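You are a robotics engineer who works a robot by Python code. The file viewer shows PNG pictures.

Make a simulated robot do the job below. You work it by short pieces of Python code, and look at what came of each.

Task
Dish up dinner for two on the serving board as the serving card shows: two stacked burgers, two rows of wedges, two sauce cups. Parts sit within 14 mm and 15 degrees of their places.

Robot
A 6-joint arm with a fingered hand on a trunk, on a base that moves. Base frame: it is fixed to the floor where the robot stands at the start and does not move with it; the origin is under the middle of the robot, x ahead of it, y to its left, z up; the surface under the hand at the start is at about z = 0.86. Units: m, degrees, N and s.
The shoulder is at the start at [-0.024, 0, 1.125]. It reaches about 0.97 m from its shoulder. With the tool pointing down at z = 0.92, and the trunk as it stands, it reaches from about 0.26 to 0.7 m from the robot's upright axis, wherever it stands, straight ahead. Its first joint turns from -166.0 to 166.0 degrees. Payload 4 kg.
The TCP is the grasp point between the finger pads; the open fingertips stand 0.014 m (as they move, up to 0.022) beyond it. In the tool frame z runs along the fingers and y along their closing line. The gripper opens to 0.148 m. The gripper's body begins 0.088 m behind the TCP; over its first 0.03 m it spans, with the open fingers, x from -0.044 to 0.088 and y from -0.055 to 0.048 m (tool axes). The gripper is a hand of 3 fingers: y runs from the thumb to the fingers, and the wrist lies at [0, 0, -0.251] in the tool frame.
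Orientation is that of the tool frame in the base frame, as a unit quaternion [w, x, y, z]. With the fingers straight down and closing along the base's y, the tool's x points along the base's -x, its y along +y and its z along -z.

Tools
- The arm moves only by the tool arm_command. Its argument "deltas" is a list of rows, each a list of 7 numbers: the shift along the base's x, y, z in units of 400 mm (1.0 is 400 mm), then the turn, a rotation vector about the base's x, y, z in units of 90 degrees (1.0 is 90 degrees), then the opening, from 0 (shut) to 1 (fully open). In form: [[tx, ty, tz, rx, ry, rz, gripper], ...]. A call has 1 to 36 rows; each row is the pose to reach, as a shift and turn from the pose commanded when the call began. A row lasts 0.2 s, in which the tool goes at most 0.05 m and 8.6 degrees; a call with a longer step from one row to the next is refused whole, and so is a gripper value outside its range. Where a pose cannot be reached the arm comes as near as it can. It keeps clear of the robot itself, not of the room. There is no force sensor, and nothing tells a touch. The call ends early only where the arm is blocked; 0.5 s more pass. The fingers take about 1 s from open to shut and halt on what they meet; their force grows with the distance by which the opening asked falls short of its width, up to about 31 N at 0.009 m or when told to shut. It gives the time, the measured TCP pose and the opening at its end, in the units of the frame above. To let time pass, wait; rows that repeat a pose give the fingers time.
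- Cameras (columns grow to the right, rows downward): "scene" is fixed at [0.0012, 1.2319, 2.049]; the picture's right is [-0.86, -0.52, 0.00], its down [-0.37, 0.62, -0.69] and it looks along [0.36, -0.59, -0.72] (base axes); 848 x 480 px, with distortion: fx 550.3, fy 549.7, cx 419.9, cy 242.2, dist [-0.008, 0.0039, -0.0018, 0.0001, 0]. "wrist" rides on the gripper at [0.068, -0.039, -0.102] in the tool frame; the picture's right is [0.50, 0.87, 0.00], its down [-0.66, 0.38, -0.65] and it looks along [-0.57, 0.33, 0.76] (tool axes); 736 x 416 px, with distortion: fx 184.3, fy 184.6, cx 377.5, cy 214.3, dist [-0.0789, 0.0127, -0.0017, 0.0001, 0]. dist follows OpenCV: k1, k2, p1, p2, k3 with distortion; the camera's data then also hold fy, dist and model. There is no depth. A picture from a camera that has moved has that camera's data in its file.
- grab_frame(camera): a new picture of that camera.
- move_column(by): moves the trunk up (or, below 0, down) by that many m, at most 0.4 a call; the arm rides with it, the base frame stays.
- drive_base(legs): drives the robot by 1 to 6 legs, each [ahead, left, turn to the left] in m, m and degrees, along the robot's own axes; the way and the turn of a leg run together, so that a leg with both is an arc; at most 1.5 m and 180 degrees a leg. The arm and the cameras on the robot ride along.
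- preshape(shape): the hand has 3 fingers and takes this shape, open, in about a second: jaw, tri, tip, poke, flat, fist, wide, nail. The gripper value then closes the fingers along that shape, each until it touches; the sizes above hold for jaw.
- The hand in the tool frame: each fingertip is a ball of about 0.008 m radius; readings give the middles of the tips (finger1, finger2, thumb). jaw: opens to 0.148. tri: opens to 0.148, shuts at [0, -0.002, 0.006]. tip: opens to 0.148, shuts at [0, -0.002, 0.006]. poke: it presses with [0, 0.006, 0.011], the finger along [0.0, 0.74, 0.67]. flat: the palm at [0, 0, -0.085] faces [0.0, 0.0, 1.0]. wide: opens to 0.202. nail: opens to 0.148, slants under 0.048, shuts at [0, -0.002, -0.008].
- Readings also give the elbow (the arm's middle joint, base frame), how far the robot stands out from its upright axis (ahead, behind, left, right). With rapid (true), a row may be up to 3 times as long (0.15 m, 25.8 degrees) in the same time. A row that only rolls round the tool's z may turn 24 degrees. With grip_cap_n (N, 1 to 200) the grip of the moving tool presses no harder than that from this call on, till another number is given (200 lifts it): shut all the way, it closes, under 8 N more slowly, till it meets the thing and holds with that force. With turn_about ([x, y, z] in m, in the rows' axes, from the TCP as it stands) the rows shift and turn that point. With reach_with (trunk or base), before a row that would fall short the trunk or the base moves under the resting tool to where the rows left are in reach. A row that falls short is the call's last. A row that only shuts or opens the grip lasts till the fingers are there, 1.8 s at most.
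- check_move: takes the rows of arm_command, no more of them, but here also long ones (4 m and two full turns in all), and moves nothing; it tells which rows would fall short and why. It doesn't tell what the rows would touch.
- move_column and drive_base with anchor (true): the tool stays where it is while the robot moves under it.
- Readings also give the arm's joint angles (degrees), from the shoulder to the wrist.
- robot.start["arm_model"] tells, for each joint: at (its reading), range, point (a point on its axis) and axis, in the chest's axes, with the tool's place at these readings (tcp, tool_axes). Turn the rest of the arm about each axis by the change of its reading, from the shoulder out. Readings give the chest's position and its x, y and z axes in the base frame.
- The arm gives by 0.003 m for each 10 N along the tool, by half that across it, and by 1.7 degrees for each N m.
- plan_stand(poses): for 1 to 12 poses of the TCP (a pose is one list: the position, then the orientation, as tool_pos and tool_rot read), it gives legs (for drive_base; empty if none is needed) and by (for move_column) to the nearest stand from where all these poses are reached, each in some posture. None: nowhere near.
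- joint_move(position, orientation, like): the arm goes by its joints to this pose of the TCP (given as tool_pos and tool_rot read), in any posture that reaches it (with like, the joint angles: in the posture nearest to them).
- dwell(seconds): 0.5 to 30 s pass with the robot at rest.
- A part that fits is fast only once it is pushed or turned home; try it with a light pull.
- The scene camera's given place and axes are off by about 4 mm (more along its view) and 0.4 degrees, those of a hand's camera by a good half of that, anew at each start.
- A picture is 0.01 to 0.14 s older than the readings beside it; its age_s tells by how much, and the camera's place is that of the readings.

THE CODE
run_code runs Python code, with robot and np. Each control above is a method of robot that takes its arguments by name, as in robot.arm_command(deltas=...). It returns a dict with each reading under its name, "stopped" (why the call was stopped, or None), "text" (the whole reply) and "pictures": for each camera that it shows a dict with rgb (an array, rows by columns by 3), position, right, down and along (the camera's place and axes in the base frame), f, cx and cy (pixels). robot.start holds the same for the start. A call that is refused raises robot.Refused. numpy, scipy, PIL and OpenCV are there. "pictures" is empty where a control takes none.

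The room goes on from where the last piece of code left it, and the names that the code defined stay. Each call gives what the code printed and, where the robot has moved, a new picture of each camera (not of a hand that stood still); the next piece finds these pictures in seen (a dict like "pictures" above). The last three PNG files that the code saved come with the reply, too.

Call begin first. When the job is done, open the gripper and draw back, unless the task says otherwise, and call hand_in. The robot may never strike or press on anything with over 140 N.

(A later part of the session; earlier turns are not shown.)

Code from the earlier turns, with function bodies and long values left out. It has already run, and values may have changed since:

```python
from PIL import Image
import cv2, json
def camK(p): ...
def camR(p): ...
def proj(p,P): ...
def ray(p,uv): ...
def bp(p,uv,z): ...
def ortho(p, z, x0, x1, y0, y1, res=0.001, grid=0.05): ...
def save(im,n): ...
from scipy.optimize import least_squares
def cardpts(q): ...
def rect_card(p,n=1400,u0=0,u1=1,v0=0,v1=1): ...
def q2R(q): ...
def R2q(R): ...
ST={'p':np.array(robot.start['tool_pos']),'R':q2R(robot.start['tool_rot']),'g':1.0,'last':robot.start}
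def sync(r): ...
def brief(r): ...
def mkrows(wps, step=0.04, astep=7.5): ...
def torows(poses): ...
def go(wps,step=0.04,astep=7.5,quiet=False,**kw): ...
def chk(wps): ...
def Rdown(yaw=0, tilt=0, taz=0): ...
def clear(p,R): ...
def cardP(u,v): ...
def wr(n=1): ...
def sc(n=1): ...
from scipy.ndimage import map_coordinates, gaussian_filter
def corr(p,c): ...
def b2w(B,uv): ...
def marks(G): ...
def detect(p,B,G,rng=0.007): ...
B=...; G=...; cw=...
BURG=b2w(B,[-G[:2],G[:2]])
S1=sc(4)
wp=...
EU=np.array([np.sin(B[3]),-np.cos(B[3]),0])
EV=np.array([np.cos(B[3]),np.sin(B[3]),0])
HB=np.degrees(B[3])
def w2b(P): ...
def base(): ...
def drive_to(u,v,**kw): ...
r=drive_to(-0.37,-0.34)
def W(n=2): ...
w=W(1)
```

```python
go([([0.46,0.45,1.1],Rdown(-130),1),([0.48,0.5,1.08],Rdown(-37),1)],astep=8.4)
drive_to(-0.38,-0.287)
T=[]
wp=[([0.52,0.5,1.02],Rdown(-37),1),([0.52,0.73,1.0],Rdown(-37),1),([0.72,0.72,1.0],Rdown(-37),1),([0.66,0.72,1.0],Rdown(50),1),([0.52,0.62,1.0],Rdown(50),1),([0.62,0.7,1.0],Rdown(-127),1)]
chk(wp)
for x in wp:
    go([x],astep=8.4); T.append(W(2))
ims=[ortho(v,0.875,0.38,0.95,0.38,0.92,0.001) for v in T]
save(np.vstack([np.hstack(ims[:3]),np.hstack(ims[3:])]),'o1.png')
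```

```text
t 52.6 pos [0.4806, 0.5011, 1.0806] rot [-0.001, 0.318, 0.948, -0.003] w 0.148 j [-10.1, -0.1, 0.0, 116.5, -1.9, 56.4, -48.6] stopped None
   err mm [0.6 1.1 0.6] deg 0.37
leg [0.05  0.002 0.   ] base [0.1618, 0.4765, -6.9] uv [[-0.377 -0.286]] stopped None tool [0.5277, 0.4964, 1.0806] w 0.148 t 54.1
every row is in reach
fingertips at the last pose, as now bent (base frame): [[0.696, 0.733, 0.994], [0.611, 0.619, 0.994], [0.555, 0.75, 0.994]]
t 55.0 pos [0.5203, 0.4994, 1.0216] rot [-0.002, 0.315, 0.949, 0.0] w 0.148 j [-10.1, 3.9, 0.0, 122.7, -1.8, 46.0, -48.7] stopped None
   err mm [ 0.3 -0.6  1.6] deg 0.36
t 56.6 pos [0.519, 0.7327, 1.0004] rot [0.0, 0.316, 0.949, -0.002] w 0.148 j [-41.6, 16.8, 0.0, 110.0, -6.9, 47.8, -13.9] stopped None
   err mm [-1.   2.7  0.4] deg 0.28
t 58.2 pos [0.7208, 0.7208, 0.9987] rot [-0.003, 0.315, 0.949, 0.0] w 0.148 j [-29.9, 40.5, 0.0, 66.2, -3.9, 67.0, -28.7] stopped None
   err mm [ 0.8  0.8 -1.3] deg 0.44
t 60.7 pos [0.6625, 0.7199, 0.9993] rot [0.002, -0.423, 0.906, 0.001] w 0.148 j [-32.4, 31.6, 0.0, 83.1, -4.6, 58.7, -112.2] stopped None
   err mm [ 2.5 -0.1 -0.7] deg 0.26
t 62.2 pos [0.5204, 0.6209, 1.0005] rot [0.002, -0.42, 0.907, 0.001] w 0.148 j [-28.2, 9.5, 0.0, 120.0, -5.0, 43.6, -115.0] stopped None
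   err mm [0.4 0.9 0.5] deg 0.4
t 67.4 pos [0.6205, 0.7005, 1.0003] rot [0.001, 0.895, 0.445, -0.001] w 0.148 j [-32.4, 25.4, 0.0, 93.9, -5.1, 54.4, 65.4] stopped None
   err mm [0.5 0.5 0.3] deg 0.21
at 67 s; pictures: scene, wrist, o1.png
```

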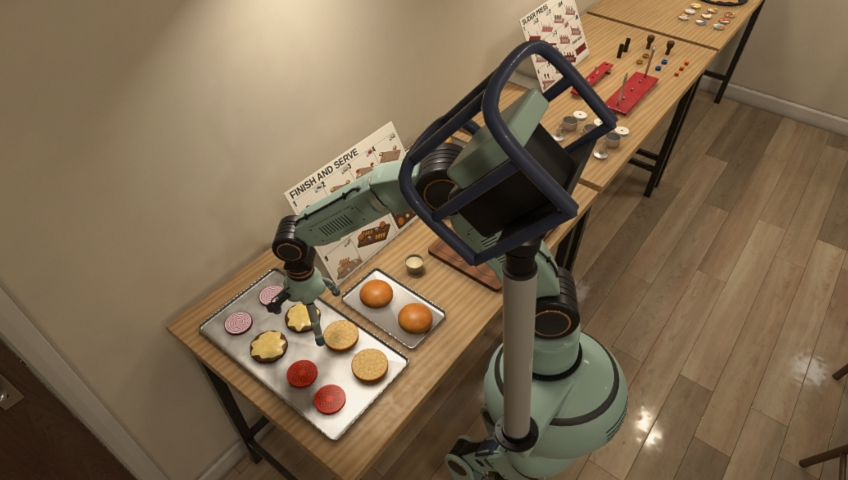

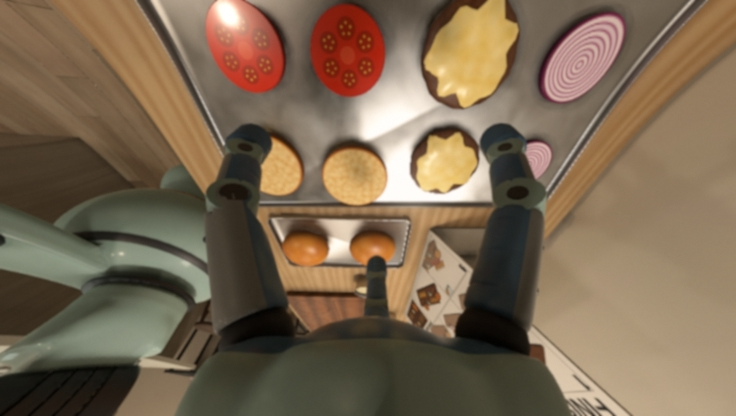

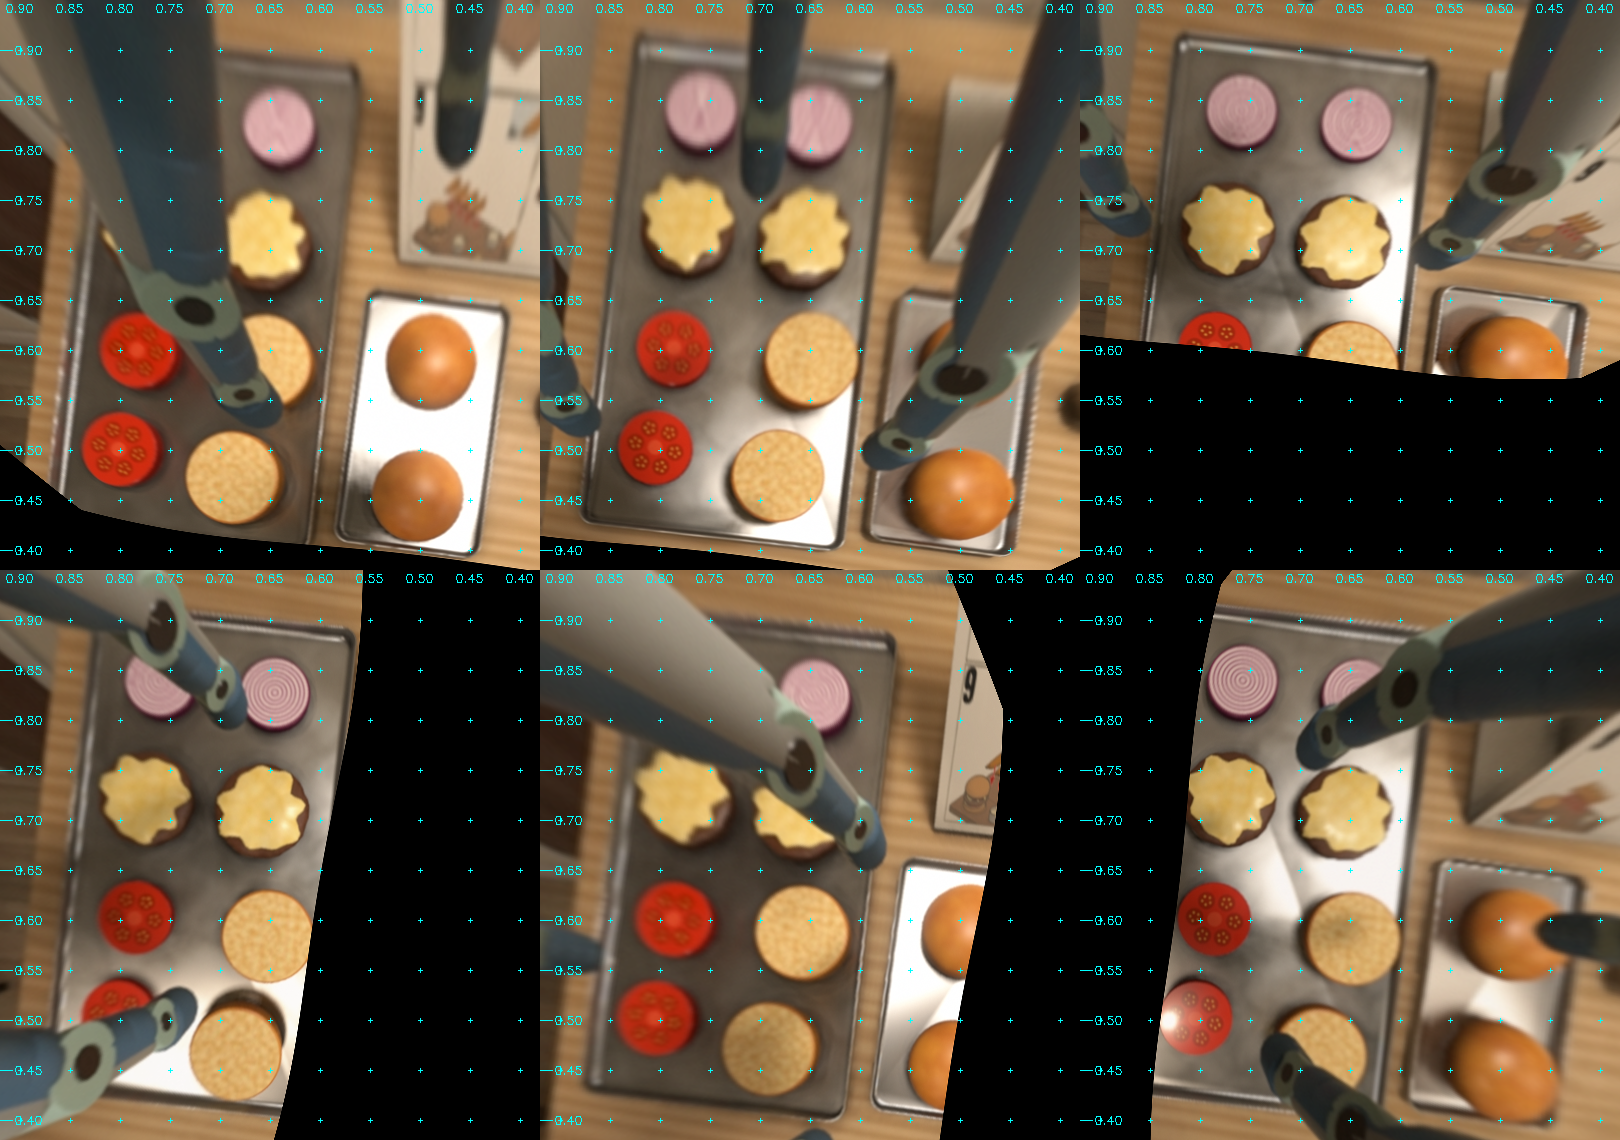

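```python
HM=np.zeros((416,736),np.uint8)  # hand mask (open hand)
for poly in ([[222,120],[276,120],[272,200],[292,310],[298,335],[200,345],[200,190]],[[476,120],[530,120],[552,190],[548,345],[452,335],[478,200]],[[362,250],[392,250],[392,320],[362,320]],[[170,416],[210,340],[376,312],[545,340],[580,416]]):
    cv2.fillPoly(HM,[np.array(poly)],1)
def edgepts(p,c,r,feat,rng=0.01,n=48,mask=True):
    F=gaussian_filter(feat(p['rgb'].astype(float)),0.6)
    ts=np.linspace(r-rng,r+rng,41); out=[]
    for a in np.linspace(0,2*np.pi,n,endpoint=False):
        d=np.array([np.cos(a),np.sin(a),0]); uv=proj(p,c+ts[:,None]*d)
        if uv.min()<1 or uv[:,0].max()>F.shape[1]-2 or uv[:,1].max()>F.shape[0]-2: continue
        if mask and F.shape==HM.shape and HM[uv[:,1].astype(int),uv[:,0].astype(int)].any(): continue
        pr=map_coordinates(F,uv[:,::-1].T,order=1); g=gaussian_filter(-np.gradient(pr),1.5); j=g.argmax()
        if j in(0,40): continue
        out.append(proj(p,c+ts[j]*d)[0])
    return np.array(out).reshape(-1,2)
def fitdisc(views,c,r,feat,fixz=False,far=True,rng=0.01,mask=True):
    c=np.array(c,float)
    for it in range(3):
        E=[]
        for v in views:
            e=edgepts(v,c,r,feat,rng if it==0 else 0.005,mask=mask)
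            if len(e) and far:
                Q=bp(v,e,c[2])-c; dv=(v['position']-c); 
                side=(Q[:,:2]@dv[:2])/np.linalg.norm(Q[:,:2],axis=1)
                e=e[side<r+0.005]
            E.append(e)
        def f(x):
            z=c[2] if fixz else x[2]
            return np.concatenate([np.linalg.norm(bp(v,e,z)[:,:2]-x[:2],axis=1)-x[3] for v,e in zip(views,E) if len(e)])*1000
        s=least_squares(f,np.r_[c,r],loss='cauchy',f_scale=0.7,x_scale=0.001)
        c=np.array([s.x[0],s.x[1],c[2] if fixz else s.x[2]]); r=s.x[3]
    return c,r,np.median(abs(s.fun)),len(s.fun)
fRed=lambda I:(I[...,0]-I[...,1])/(I.sum(2)+20)*300
fBun=lambda I:(I[...,0]-I[...,2])
fOn=lambda I:(I[...,0]+I[...,2]-2*I[...,1])/(I.sum(2)+20)*300
fPat=lambda I:(I[...,0]-I[...,2])/(I.sum(2)+20)*300
PARTS={}
for n,c,r_,f in [('tom1',[0.503,0.803,0.873],0.037,fRed),('tom2',[0.602,0.785,0.873],0.037,fRed),('bot1',[0.475,0.688,0.885],0.044,fBun),('bot2',[0.587,0.657,0.885],0.044,fBun),('on1',[0.839,0.758,0.874],0.035,fOn),('on2',[0.827,0.644,0.874],0.035,fOn),('pat1',[0.722,0.772,0.878],0.045,fPat),('pat2',[0.709,0.656,0.878],0.045,fPat)]:
    c,r_,e,k=fitdisc(T,c,r_,f); PARTS[n]=(c,r_); print(n,c.round(4),round(r_,4),round(e,2),k)
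w=T[4]; Image.fromarray(w['rgb']).resize((1472,832),Image.LANCZOS).save('a.png')
```

```text
tom1 [0.5024 0.8055 0.8741] 0.0373 0.29 108
tom2 [0.6017 0.7864 0.8768] 0.0361 0.69 155
bot1 [0.4731 0.6841 0.883 ] 0.0449 0.54 123
bot2 [0.5843 0.6531 0.8851] 0.0451 0.49 136
on1 [0.8355 0.7584 0.8813] 0.036 0.66 74
on2 [0.8257 0.6443 0.8774] 0.0364 1.32 109
pat1 [0.7194 0.7715 0.8835] 0.0446 0.9 115
pat2 [0.7072 0.6586 0.8799] 0.0458 0.9 124
at 67 s; pictures: a.png
```

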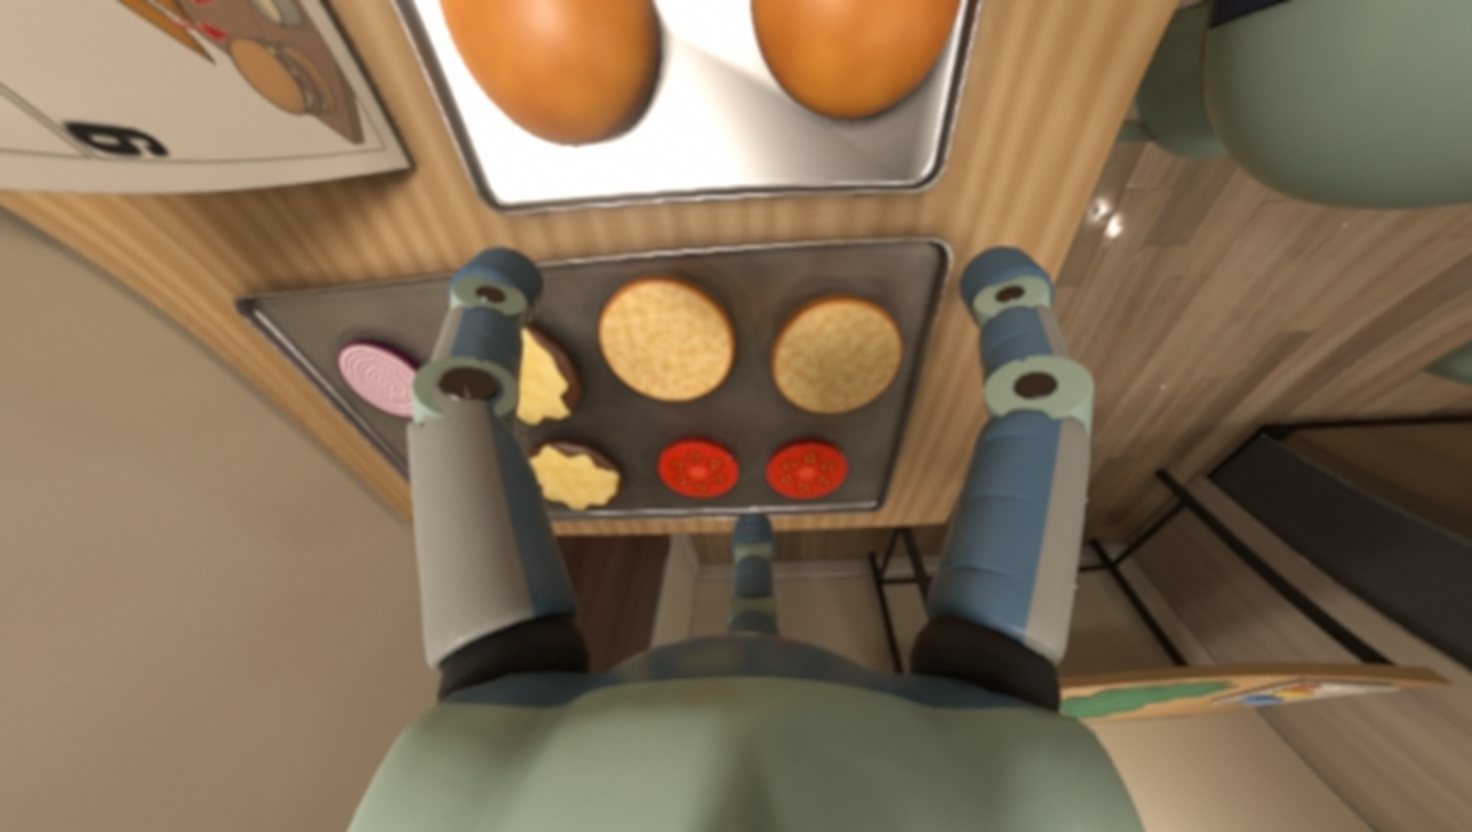

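```python
go([([0.55,0.62,1.02],Rdown(-90),1)],astep=8.4)
FT={}
for shape in ('jaw',):
    FT[shape]=[]
    for g in (1,0.9,0.8,0.7,0.6,0.5,0.4,0.3,0.2,0.1,0.0):
        r=go([(None,None,g)],quiet=True); FT[shape].append((g,r['grip_width'],r['fingertips'])); print(shape,g,r['grip_width'],r['fingertips'],r['time'])
go([(None,None,0.55)]); WH=wr(1); save(WH['rgb'],'a.png')
```

```text
t 69.0 pos [0.5513, 0.6204, 1.0205] rot [0.0, 0.708, 0.706, 0.0] w 0.148 j [-26.6, 11.1, 0.0, 113.2, -4.3, 48.9, 22.6] stopped None
   err mm [1.3 0.4 0.5] deg 0.16
jaw 1 0.148 [[0.0712, 0.0413, 0.0058], [-0.0711, 0.0415, 0.0058], [0.0004, -0.0822, 0.007]] 69.2
jaw 0.9 0.1282 [[0.062, 0.0358, 0.0065], [-0.0607, 0.0358, 0.0069], [-0.0002, -0.073, 0.0057]] 70.5
jaw 0.8 0.1109 [[0.057, 0.0334, 0.0064], [-0.0573, 0.0335, 0.0056], [-0.0004, -0.0667, 0.0054]] 71.8
jaw 0.7 0.0984 [[0.048, 0.028, 0.0064], [-0.0485, 0.0281, 0.0064], [-0.0002, -0.0579, 0.006]] 72.9
jaw 0.6 0.0865 [[0.0435, 0.025, 0.0054], [-0.0445, 0.0253, 0.0059], [-0.0003, -0.0516, 0.006]] 74.2
jaw 0.5 0.0727 [[0.0383, 0.0219, 0.0064], [-0.0379, 0.022, 0.0054], [0.0002, -0.0448, 0.0058]] 75.3
jaw 0.4 0.0509 [[0.0238, 0.014, 0.0037], [-0.025, 0.015, 0.0033], [0.0003, -0.0318, 0.0049]] 76.3
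jaw 0.3 0.0432 [[0.0248, 0.0144, 0.0058], [-0.0252, 0.0147, 0.0064], [0.0003, -0.0293, 0.0059]] 77.4
jaw 0.2 0.0304 [[0.0201, 0.0121, 0.0072], [-0.0204, 0.0112, 0.0057], [-0.0003, -0.023, 0.0066]] 78.4
jaw 0.1 0.0154 [[0.0074, 0.0042, 0.0027], [-0.0076, 0.004, 0.0028], [0.0, -0.0111, 0.0032]] 79.5
jaw 0.0 0.0 [[0.0046, 0.003, 0.006], [-0.0048, 0.0026, 0.0066], [-0.0004, -0.0061, 0.0062]] 80.6
t 81.8 pos [0.5511, 0.6203, 1.0206] rot [-0.001, 0.708, 0.706, 0.002] w 0.0809 j [-26.6, 11.1, 0.0, 113.2, -4.4, 49.0, 22.7] stopped None
   err mm [1.1 0.3 0.6] deg 0.3
at 82 s; pictures: scene, wrist, a.png
```

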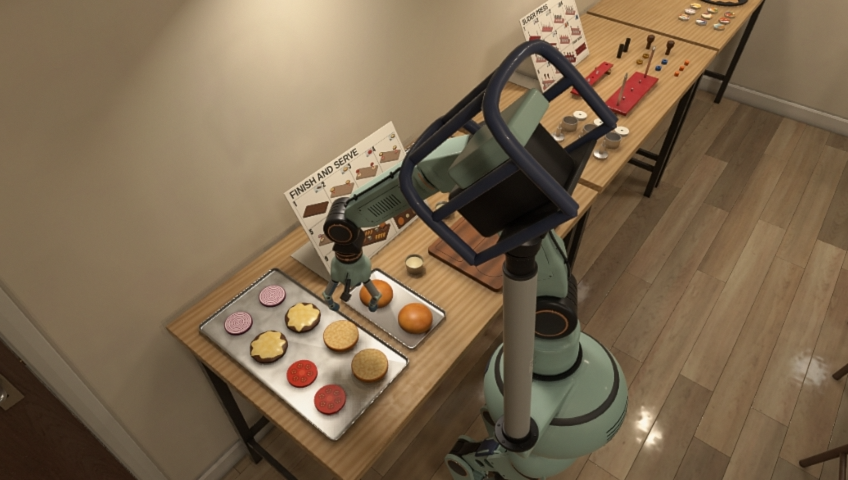

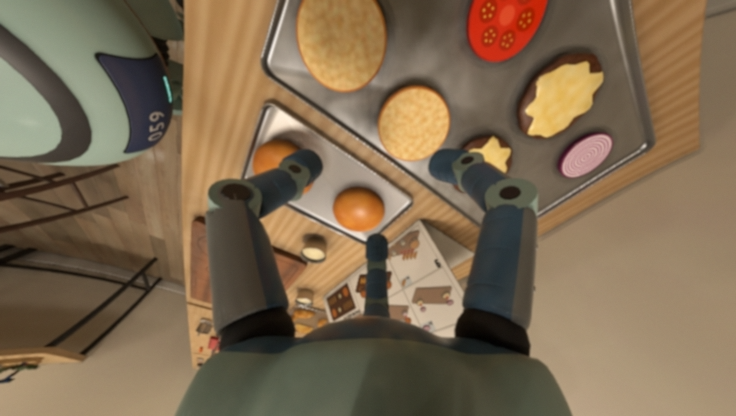

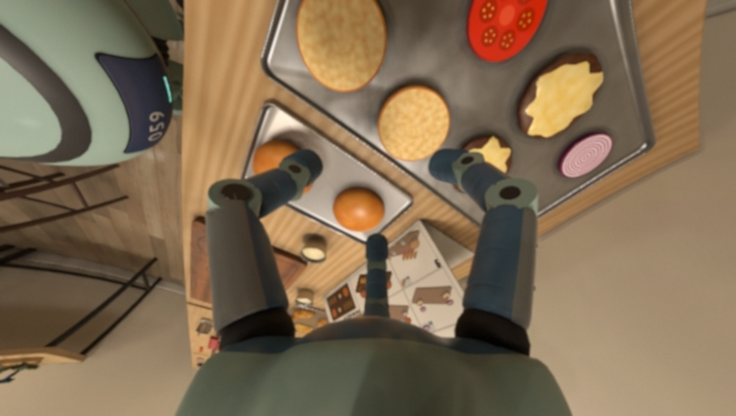

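```python
PARTS['top1']=(np.array([0.455,0.503,0.88]),0.046); PARTS['top2']=(np.array([0.587,0.489,0.88]),0.046)
TRAY1=np.array([[0.43,0.875],[0.402,0.618],[0.888,0.565],[0.915,0.822]]); TRAY2=np.array([[0.41,0.582],[0.395,0.445],[0.645,0.412],[0.66,0.552]])
def segd(p,a,b):
    t=np.clip((p-a)@(b-a)/((b-a)@(b-a)),0,1); return np.linalg.norm(p-a-t*(b-a))
def g4rho(rho): return (rho-0.008)/0.074
GONE=set()
def fclear(name,yaw,rho):
    c=PARTS[name][0][:2]; m=1
    for az in (yaw-90,yaw+30,yaw+150):
        p=c+rho*np.array([np.cos(np.radians(az)),np.sin(np.radians(az))])
        for n,(c2,r2) in PARTS.items():
            if n!=name and n not in GONE: m=min(m,np.linalg.norm(p-c2[:2])-r2-0.008)
        for Tr in (TRAY1,TRAY2):
            for i in range(4): m=min(m,segd(p,Tr[i],Tr[(i+1)%4])-0.014)
    return m
def scan(name,rho): print(name,[(y,round(fclear(name,y,rho)*1000)) for y in range(-130,-9,10)])
for n in ('bot1','bot2'): scan(n,0.064)
def tips(r=None):
    r=r or ST['last']; return np.array(r['tool_pos'])+q2R(r['tool_rot']).apply(r['fingertips'])
def show(p,n='a.png',box=(170,40,590,340),k=3):
    im=Image.fromarray(p['rgb']).crop(box); im.resize((im.width*k,im.height*k),Image.LANCZOS).save(n)
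c=PARTS['bot1'][0]; yaw=-70
go([([c[0],c[1],0.96],Rdown(yaw),g4rho(0.066)),([c[0],c[1],0.91],None,None,0.02)])
w=W(2); show(w); print(fitdisc([w],c,0.045,fBun,fixz=True,mask=False,rng=0.006)); print(tips().round(4))
```

```text
bot1 [(-130, -4), (-120, -9), (-110, -13), (-100, -14), (-90, -14), (-80, -12), (-70, -8), (-60, -2), (-50, -1), (-40, -1), (-30, 1), (-20, -3), (-10, -4)]
bot2 [(-130, -5), (-120, -5), (-110, -7), (-100, -11), (-90, -11), (-80, -4), (-70, 5), (-60, 3), (-50, -6), (-40, -13), (-30, -10), (-20, -6), (-10, -5)]
t 83.5 pos [0.4749, 0.6839, 0.9105] rot [0.0, 0.574, 0.819, -0.003] w 0.1135 j [-38.5, 19.8, 0.0, 125.7, -9.8, 29.1, 20.2] stopped None
   err mm [ 1.8 -0.2  0.5] deg 0.35
(array([0.47139857, 0.68515125, 0.88302814]), np.float64(0.04609752147462497), np.float64(2.3057469044649377), 27)
[[0.4861 0.7489 0.9042]
 [0.5251 0.6406 0.9043]
 [0.4122 0.6616 0.9049]]
at 83 s; pictures: scene, wrist, a.png
```

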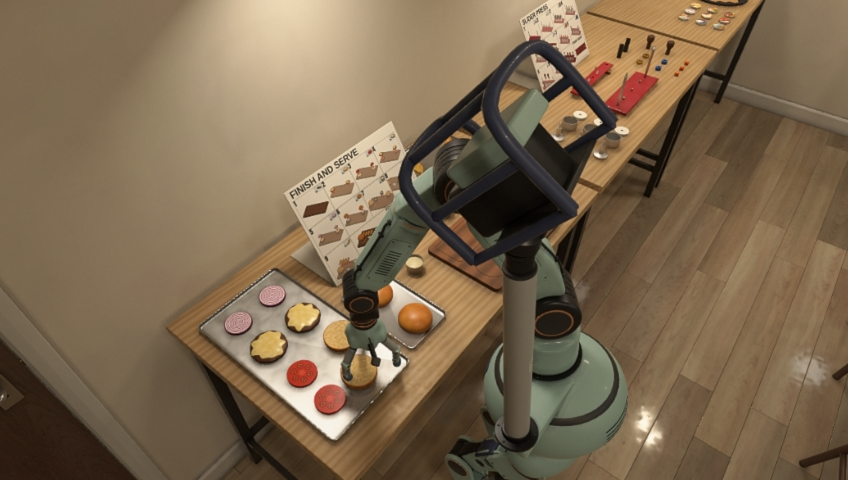

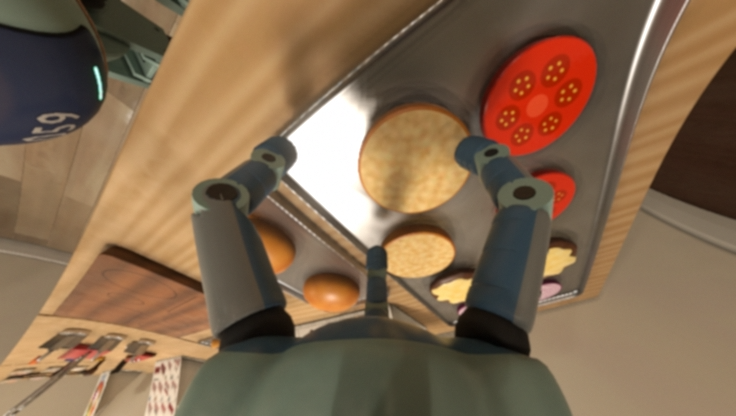

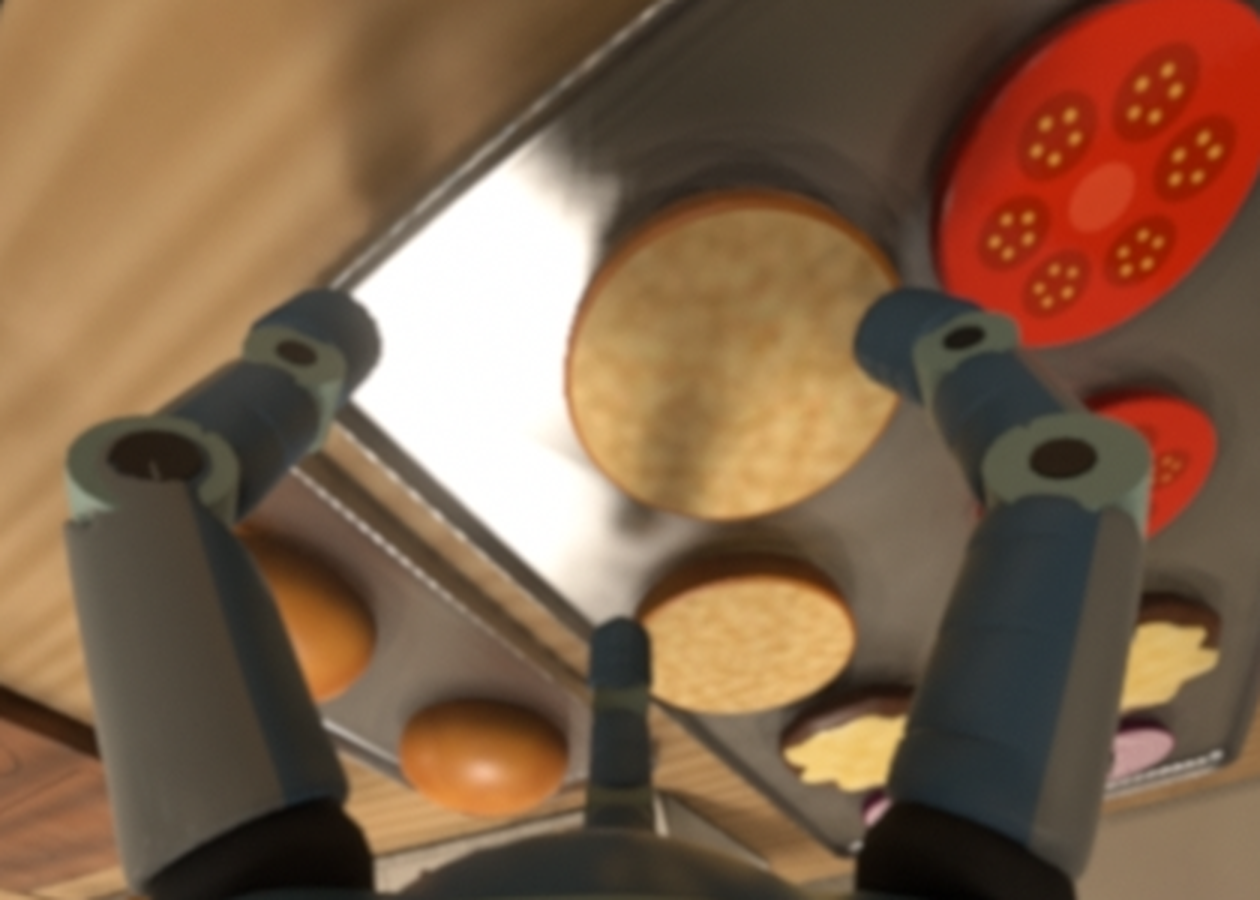

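```python
def overlay(p,z,c,half=0.1,res=0.0004,circles=(),pts=()):
    im=ortho(p,z,c[0]-half,c[0]+half,c[1]-half,c[1]+half,res,grid=0.02)
    f=lambda P:(int(round((c[1]+half-P[1])/res)),int(round((c[0]+half-P[0])/res)))
    for P,r_,col in circles: cv2.circle(im,f(P),int(r_/res),col,1,cv2.LINE_AA)
    for P,col in pts: cv2.drawMarker(im,f(P),col,1,8,1)
    return im
def fcirc(c,yaw,rho,col): return [(c[:2]+rho*np.array([np.cos(np.radians(az)),np.sin(np.radians(az))]),0.008,col) for az in (yaw-90,yaw+30,yaw+150)]
cc=fcirc(c,-50,0.061,(0,255,0))+fcirc(c,-30,0.061,(255,0,255))+[(c,0.046,(0,0,255))]
save(np.hstack([overlay(w,0.876,c,circles=cc),overlay(T[4],0.876,c,circles=cc),overlay(T[1],0.876,c,circles=cc)]),'a.png')
```

```text
at 83 s; pictures: a.png
```

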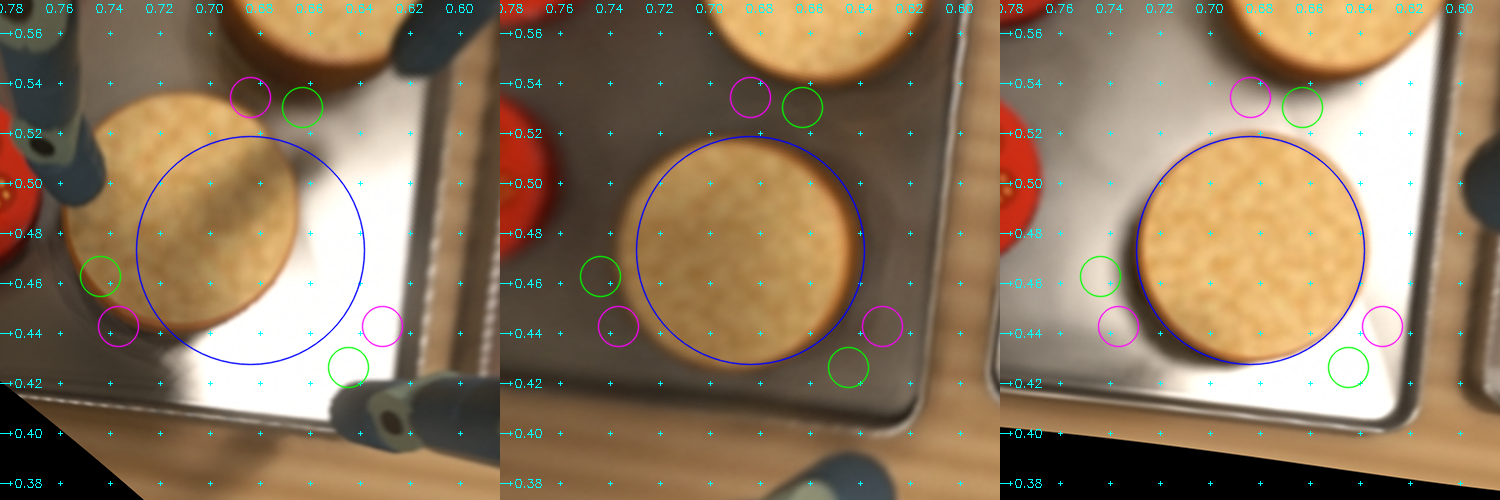

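```python
s_a=sc(2)
go([([c[0],c[1],1.0],None,None,0.02)])
w2=W(2)
go([([0.5,0.5,1.03],None,None)])
s_b=sc(2)
ims=[np.array(Image.fromarray(s['rgb']).crop((290,290,440,440)).resize((600,600),Image.LANCZOS)) for s in (S1,s_a,s_b)]
save(np.hstack(ims),'a.png')
save(np.hstack([overlay(w,0.884,c),overlay(w2,0.884,c),overlay(W(2),0.884,c)]),'b.png')
```

```text
t 85.0 pos [0.4735, 0.6849, 1.0021] rot [0.0, 0.574, 0.819, -0.002] w 0.1135 j [-39.8, 8.6, 0.0, 122.4, -7.1, 43.5, 18.1] stopped None
   err mm [0.4 0.8 2.1] deg 0.23
t 86.5 pos [0.5013, 0.4972, 1.0302] rot [-0.001, 0.574, 0.819, 0.001] w 0.1135 j [-10.1, 0.3, 0.0, 125.7, -1.6, 46.6, -15.6] stopped None
   err mm [ 1.3 -2.8  0.2] deg 0.17
at 86 s; pictures: scene, wrist, a.png, b.png
```

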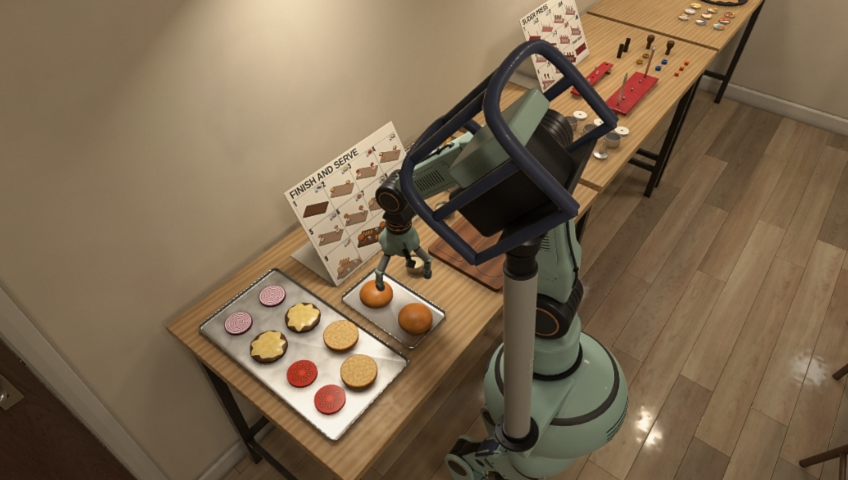

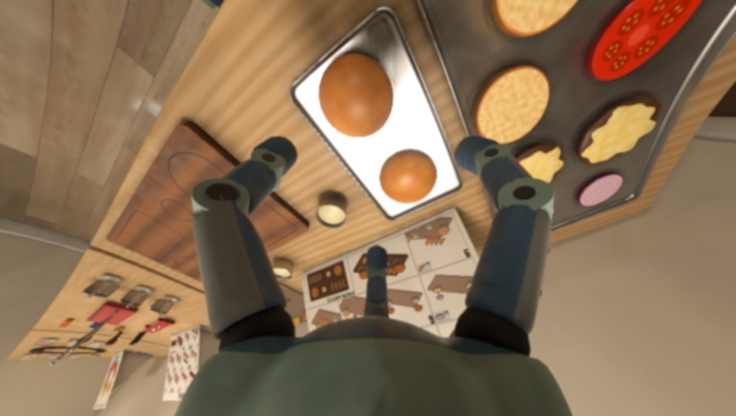

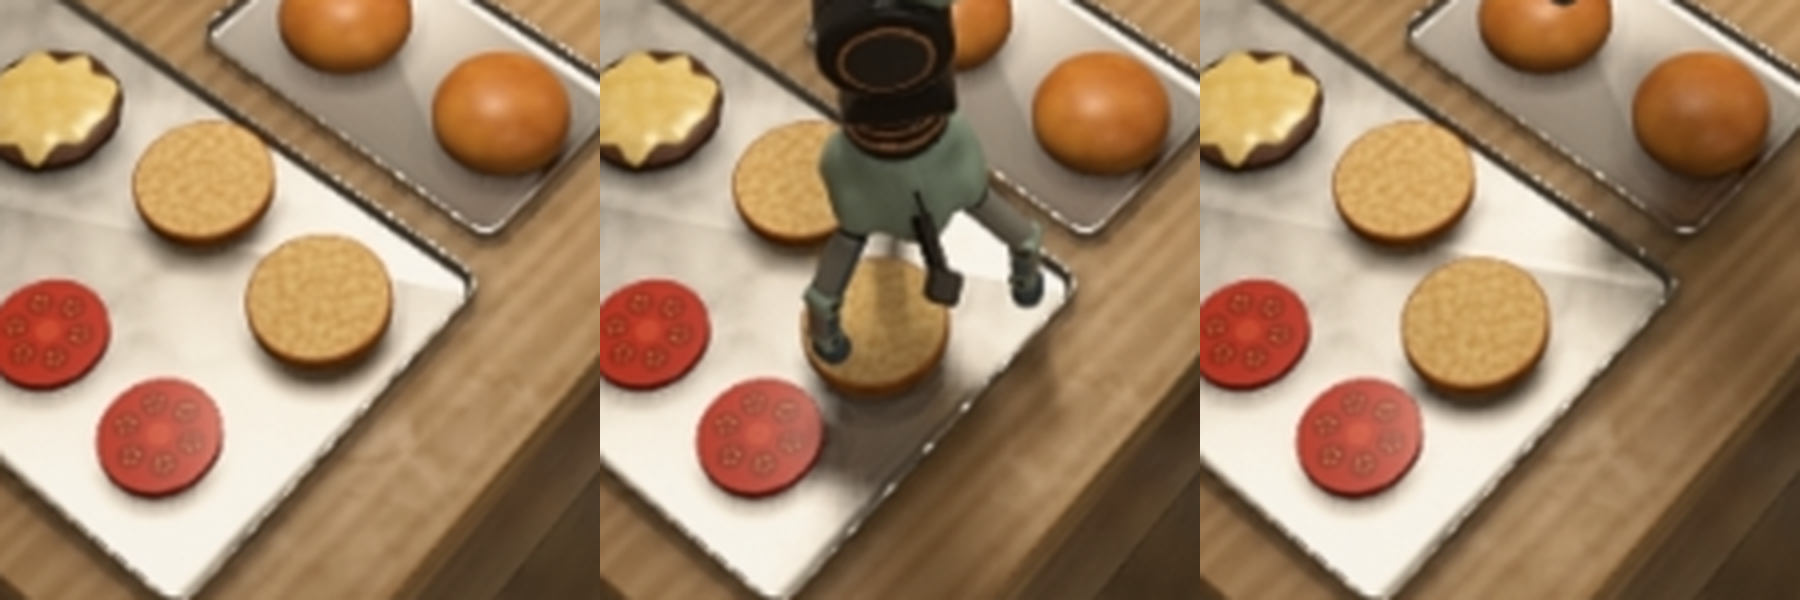

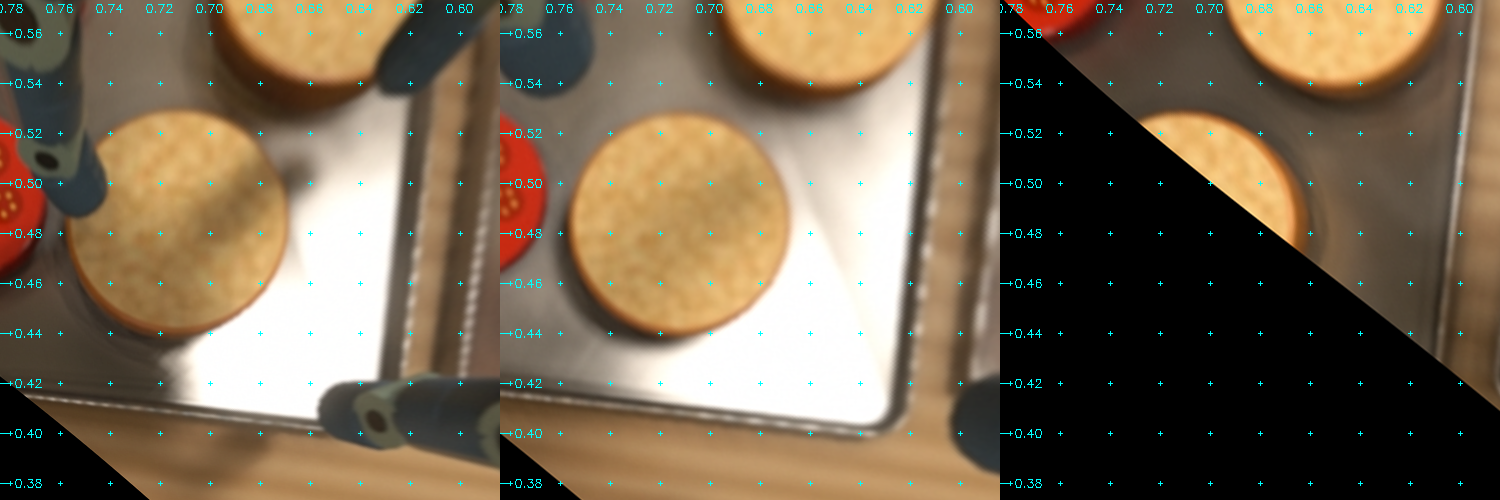

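```python
def handmask(r=None):
    return None
def coarse(p,c,r,feat,span=0.04):
    res=0.001; h=span+r+0.012
    im=ortho(p,c[2],c[0]-h,c[0]+h,c[1]-h,c[1]+h,res,grid=0)
    F=feat(im.astype(float)).astype(np.float32)
    n=int((r+0.008)/res); yy,xx=np.mgrid[-n:n+1,-n:n+1]; d=np.hypot(xx,yy)*res
    a=((d<r-0.002)&(d>r-0.010)).astype(np.float32); b=((d>r+0.002)&(d<r+0.008)).astype(np.float32)
    Sx=cv2.filter2D(F,-1,a/a.sum()-b/b.sum())
    m=np.full(Sx.shape,-1e9); k=int((r+0.012)/res); m[k:-k,k:-k]=Sx[k:-k,k:-k]
    i,j=np.unravel_index(m.argmax(),m.shape)
    return np.array([c[0]+h-i*res,c[1]+h-j*res,c[2]])
def fitfix(p,c,r,feat,rng=0.006):
    c=np.array(c,float)
    for it in range(2):
        e=edgepts(p,c,r,feat,rng,n=72,mask=False); Q=bp(p,e,c[2])[:,:2]
        s=least_squares(lambda x:np.r_[(np.linalg.norm(Q-x[:2],axis=1)-x[2])*1000,(x[2]-r)*3000],np.r_[c[:2],r],loss='cauchy',f_scale=0.5,x_scale=0.001)
        c[:2]=s.x[:2]
    return c,s.x[2],float((abs(s.fun)<1).mean())
def locate(p,c,r,feat,span=0.04):
    return fitfix(p,coarse(p,c,r,feat,span),r,feat)
c0=np.array([0.473,0.684,0.884])
for v in (w,w2): print(locate(v,c0,0.045,fBun))
c=locate(w2,c0,0.045,fBun)[0]; PARTS['bot1']=(c,0.0455)
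scan('bot1',0.062)
```

```text
(array([0.48447044, 0.71346644, 0.884     ]), np.float64(0.044937643399769744), 0.8695652173913043)
(array([0.48372305, 0.71240744, 0.884     ]), np.float64(0.044491512931817113), 0.9863013698630136)
bot1 [(-130, 5), (-120, 0), (-110, -3), (-100, -5), (-90, -5), (-80, -10), (-70, -12), (-60, -9), (-50, -2), (-40, 8), (-30, 18), (-20, 12), (-10, 5)]
at 86 s; pictures: none, as the robot has not moved
```

```python
def hover(name,yaw,rho,feat,zh=0.93,via=0.99):
    c,r_=PARTS[name]
    go([([c[0],c[1],via],Rdown(yaw),g4rho(rho))],astep=8.4,quiet=True)
    go([([c[0],c[1],zh],None,None,0.02)],quiet=True)
    w=W(1); c2,r2,q=locate(w,c,r_,feat)
    print(name,'at',c2.round(4),'moved mm',((c2-c)*1000).round(1),'r',round(r2,4),'q',round(q,2))
    return c2,q,w
c2,q,w=hover('bot1',-30,0.063,fBun)
assert np.linalg.norm(c2-c)<0.004 and q>0.6
go([([c2[0],c2[1],0.905],None,None,0.015),([c2[0],c2[1],0.888],None,None,0.008)])
w=W(1); print(locate(w,c2,0.045,fBun))
for z in np.arange(0.886,0.8755,-0.0015):
    r=go([([c2[0],c2[1],z],None,None)],quiet=True); t=tips()
    print(round(z,4),r['tool_pos'],(t[:,2]-0.008).round(4),np.array(r['fingertips'])[:,2],r['grip_width'])
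    if r['tool_pos'][2]-z>0.0015 or np.array(r['fingertips'])[:,2].mean()<0.0045: break
```

```text
bot1 at [0.4859 0.7132 0.884 ] moved mm [2.2 0.8 0. ] r 0.0454 q 1.0
t 90.4 pos [0.4871, 0.7134, 0.887] rot [-0.003, 0.261, 0.965, -0.001] w 0.1107 j [-40.8, 25.4, 0.0, 120.8, -10.1, 28.6, -17.2] stopped None
   err mm [ 1.2  0.2 -1. ] deg 0.45
(array([0.48504472, 0.71326426, 0.884     ]), np.float64(0.04450765469765206), 0.9452054794520548)
0.886 [0.4865, 0.7147, 0.8871] [0.8738 0.8736 0.8732] [0.0055 0.0053 0.006 ] 0.1107
0.8845 [0.488, 0.7143, 0.8842] [0.8708 0.8706 0.8704] [0.0055 0.0053 0.006 ] 0.1107
0.883 [0.4855, 0.7151, 0.8834] [0.87   0.8698 0.8696] [0.0055 0.0053 0.006 ] 0.1107
0.8815 [0.486, 0.7137, 0.8818] [0.8685 0.8683 0.8679] [0.0055 0.0053 0.006 ] 0.1107
0.88 [0.4869, 0.7142, 0.8804] [0.867  0.8668 0.8666] [0.0055 0.0053 0.006 ] 0.1107
0.8785 [0.4876, 0.7141, 0.8789] [0.8656 0.8654 0.865 ] [0.0055 0.0053 0.006 ] 0.1107
0.877 [0.4875, 0.7141, 0.8787] [0.8654 0.8652 0.8648] [0.0055 0.0053 0.006 ] 0.1106
at 94 s; pictures: scene, wrist
```

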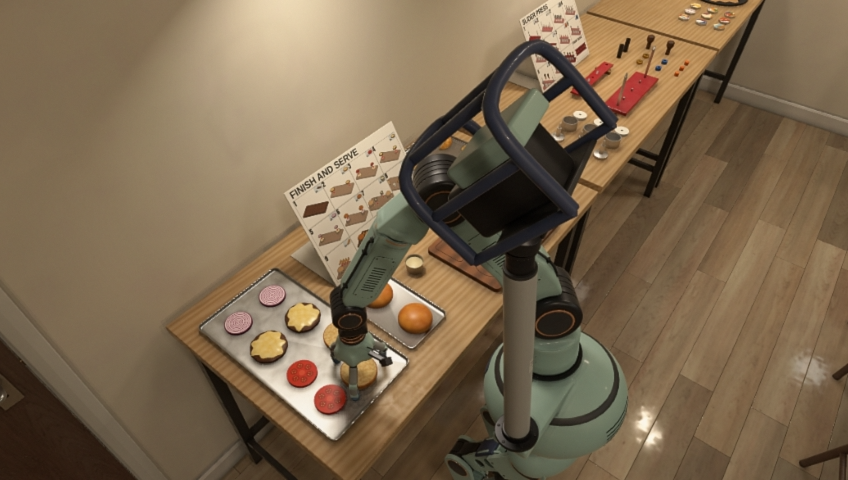

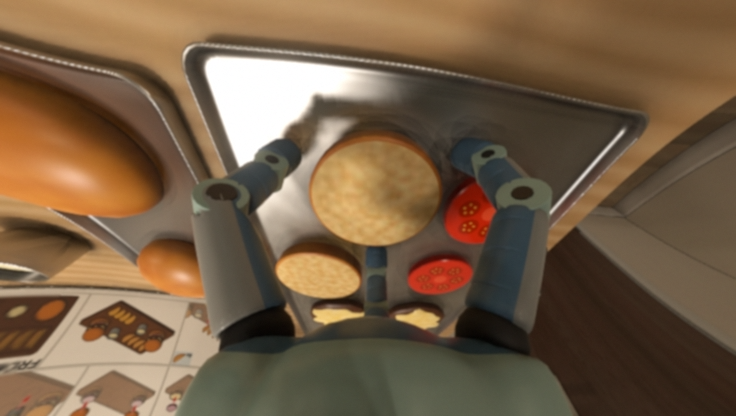

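```python
for z in (0.8755,):
    r=go([([c2[0],c2[1],z],None,None)],quiet=True); t=tips()
    print(round(z,4),r['tool_pos'],(t[:,2]-0.008).round(4),np.array(r['fingertips'])[:,2],r['grip_width'])
go([([0.484,0.7125,0.883],None,None)])
def close(cap,g=0.0):
    r=go([(None,None,g)],quiet=True,grip_cap_n=cap); w0=r['grip_width']
    for i in range(4):
        r=go([(None,None,g),(None,None,g)],quiet=True)
        if abs(r['grip_width']-w0)<0.0008: break
        w0=r['grip_width']
    ft=np.array(r['fingertips'])
    print('closed t',r['time'],'w',r['grip_width'],'rho',np.hypot(ft[:,0],ft[:,1]).round(4),'tipz',ft[:,2],'pos',r['tool_pos']); return r
r=close(6); zg=r['tool_pos'][2]
p=ST['p'].copy()
r=go([(p+[0,0,0.02],None,None,0.007),(p+[0,0,0.07],None,None,0.02)]); print(r['fingertips'])
w=W(1); show(w)
```

```text
0.8755 [0.4872, 0.7151, 0.8778] [0.8646 0.8644 0.8636] [0.0055 0.0053 0.006 ] 0.1103
t 94.9 pos [0.4856, 0.7137, 0.8832] rot [-0.001, 0.261, 0.965, 0.0] w 0.1102 j [-40.7, 25.9, 0.0, 121.2, -10.4, 27.7, -16.9] stopped None
   err mm [1.6 1.2 0.2] deg 0.29
closed t 97.2 w 0.0852 rho [0.0465 0.0453 0.0562] tipz [0.0064 0.0058 0.0064] pos [0.4859, 0.7139, 0.8831]
t 98.8 pos [0.4821, 0.713, 0.9528] rot [-0.001, 0.261, 0.965, 0.0] w 0.0852 j [-41.8, 16.8, 0.0, 120.3, -8.0, 37.7, -18.7] stopped None
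   err mm [-1.9  0.5 -0.2] deg 0.29
[[0.0397, 0.0242, 0.0064], [-0.0393, 0.0236, 0.0052], [0.0003, -0.0562, 0.0064]]
at 99 s; pictures: scene, wrist, a.png
```

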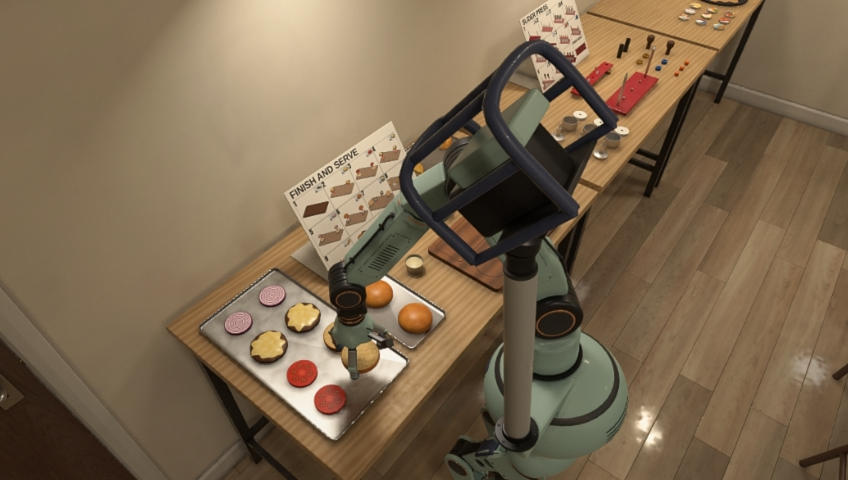

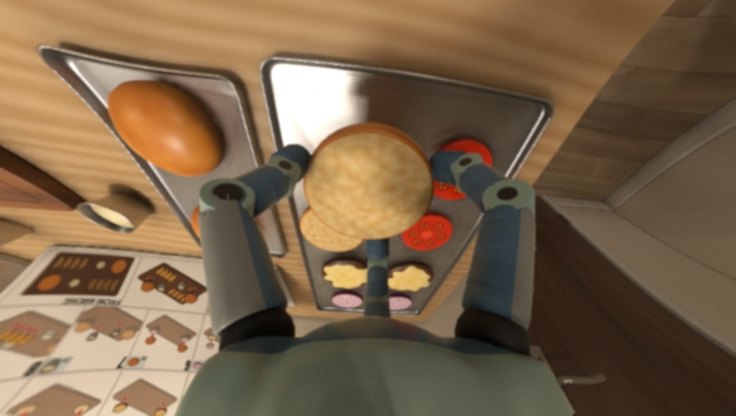

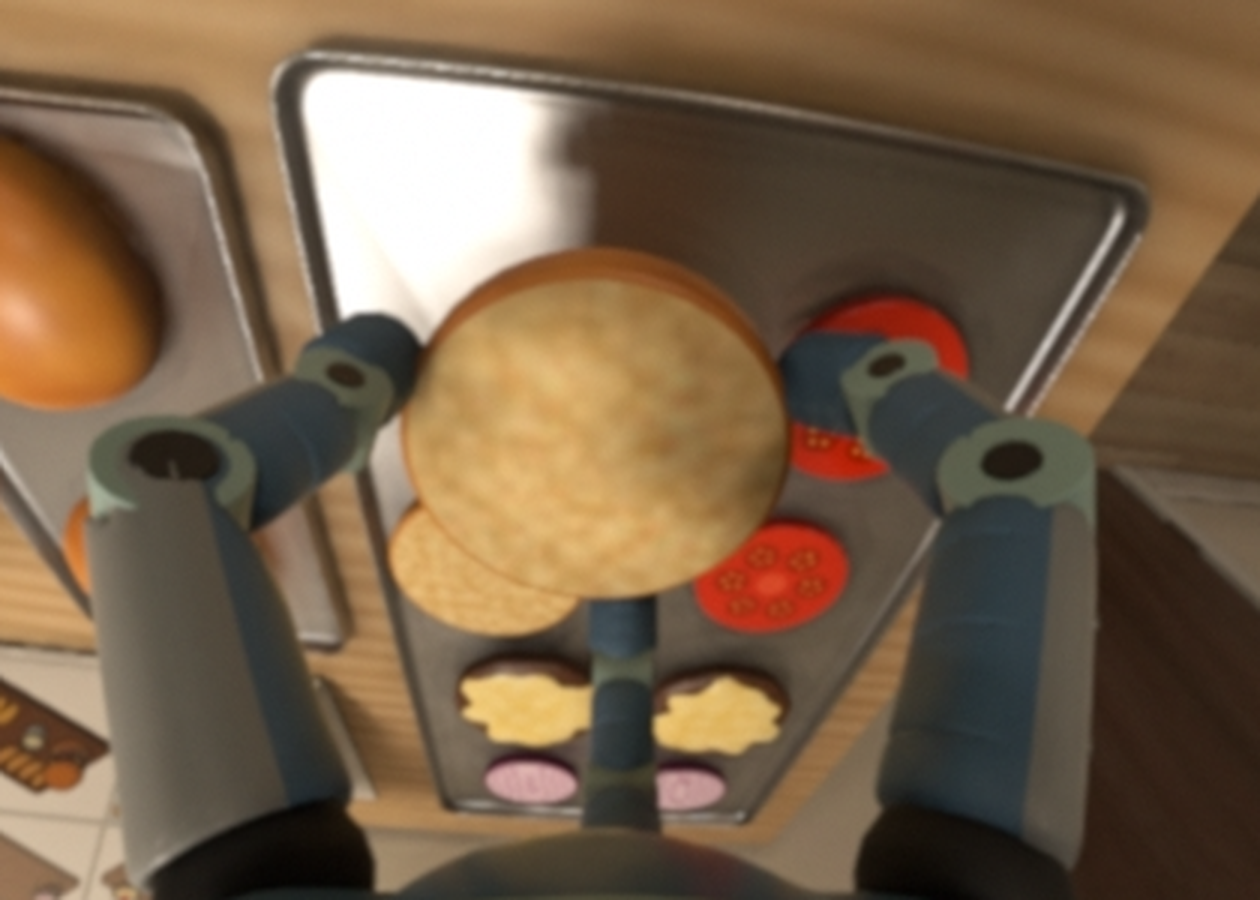

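```python
def inhand(w,dz,r_,feat):
    L=ST['last']; tp=np.array(L['tool_pos']); R=q2R(L['tool_rot'])
    c,r2,q=locate(w,tp+[0,0,dz],r_,feat,0.015); o=R.inv().apply(c-tp)
    ft=np.array(L['fingertips'])[:,:2]
    cc=np.linalg.solve(2*(ft[1:]-ft[0]),(ft[1:]**2).sum(1)-(ft[0]**2).sum())
    print('in hand',o.round(4),'r',round(r2,4),'q',round(q,2),'tips centre',cc.round(4),'rho',np.linalg.norm(ft[0]-cc).round(4)); return o
def refitB(w):
    d=detect(w,B,G,0.006); P,N=marks(G); i=d[:,0].astype(int)
    def f(x):
        a=x[2]; E=np.array([[np.sin(a),-np.cos(a),0],[np.cos(a),np.sin(a),0]])
        return ((((bp(w,d[:,1:],B[2])-[x[0],x[1],B[2]])@E.T)-P[i])*N[i]).sum(1)*1000
    s=least_squares(f,B[[0,1,3]],loss='cauchy',f_scale=0.6,x_scale=0.001)
    print('board shift mm',((s.x[:2]-B[:2])*1000).round(1),'deg',round(np.degrees(s.x[2]-B[3]),2),'n',len(d),'res',np.median(abs(s.fun)).round(2))
off=inhand(w,0.001,0.0445,fBun); GONE.add('bot1')
Rp=Rdown(-80); tg=BURG[1]; p=tg-Rp.apply(off)
wp=[([0.5,0.68,1.0],None,None),([0.5,0.4,1.0],Rdown(-55),None),([p[0],p[1],1.0],Rp,None),([p[0],p[1],0.96],Rp,None,0.02)]
chk(wp); go(wp)
w=W(2); off=inhand(w,0.001,0.0445,fBun); refitB(w)
```

```text
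in hand [ 0.0014 -0.0068 -0.001 ] r 0.0449 q 0.53 tips centre [ 0.0004 -0.0064] rho 0.0498
every row is in reach
fingertips at the last pose, as now bent (base frame): [[0.465, -0.048, 0.954], [0.479, -0.126, 0.954], [0.394, -0.102, 0.954]]
t 104.0 pos [0.4488, -0.0901, 0.9614] rot [-0.002, 0.643, 0.766, 0.0] w 0.0849 j [55.6, 48.5, 0.0, 61.7, 6.8, 65.7, -75.0] stopped None
   err mm [0.9 2.6 1.4] deg 0.23
in hand [-0.0004 -0.0071 -0.001 ] r 0.045 q 0.77 tips centre [ 0.0017 -0.0056] rho 0.0493
board shift mm [-3.1 -1.7] deg 0.49 n 49 res 0.34
at 104 s; pictures: scene, wrist
```

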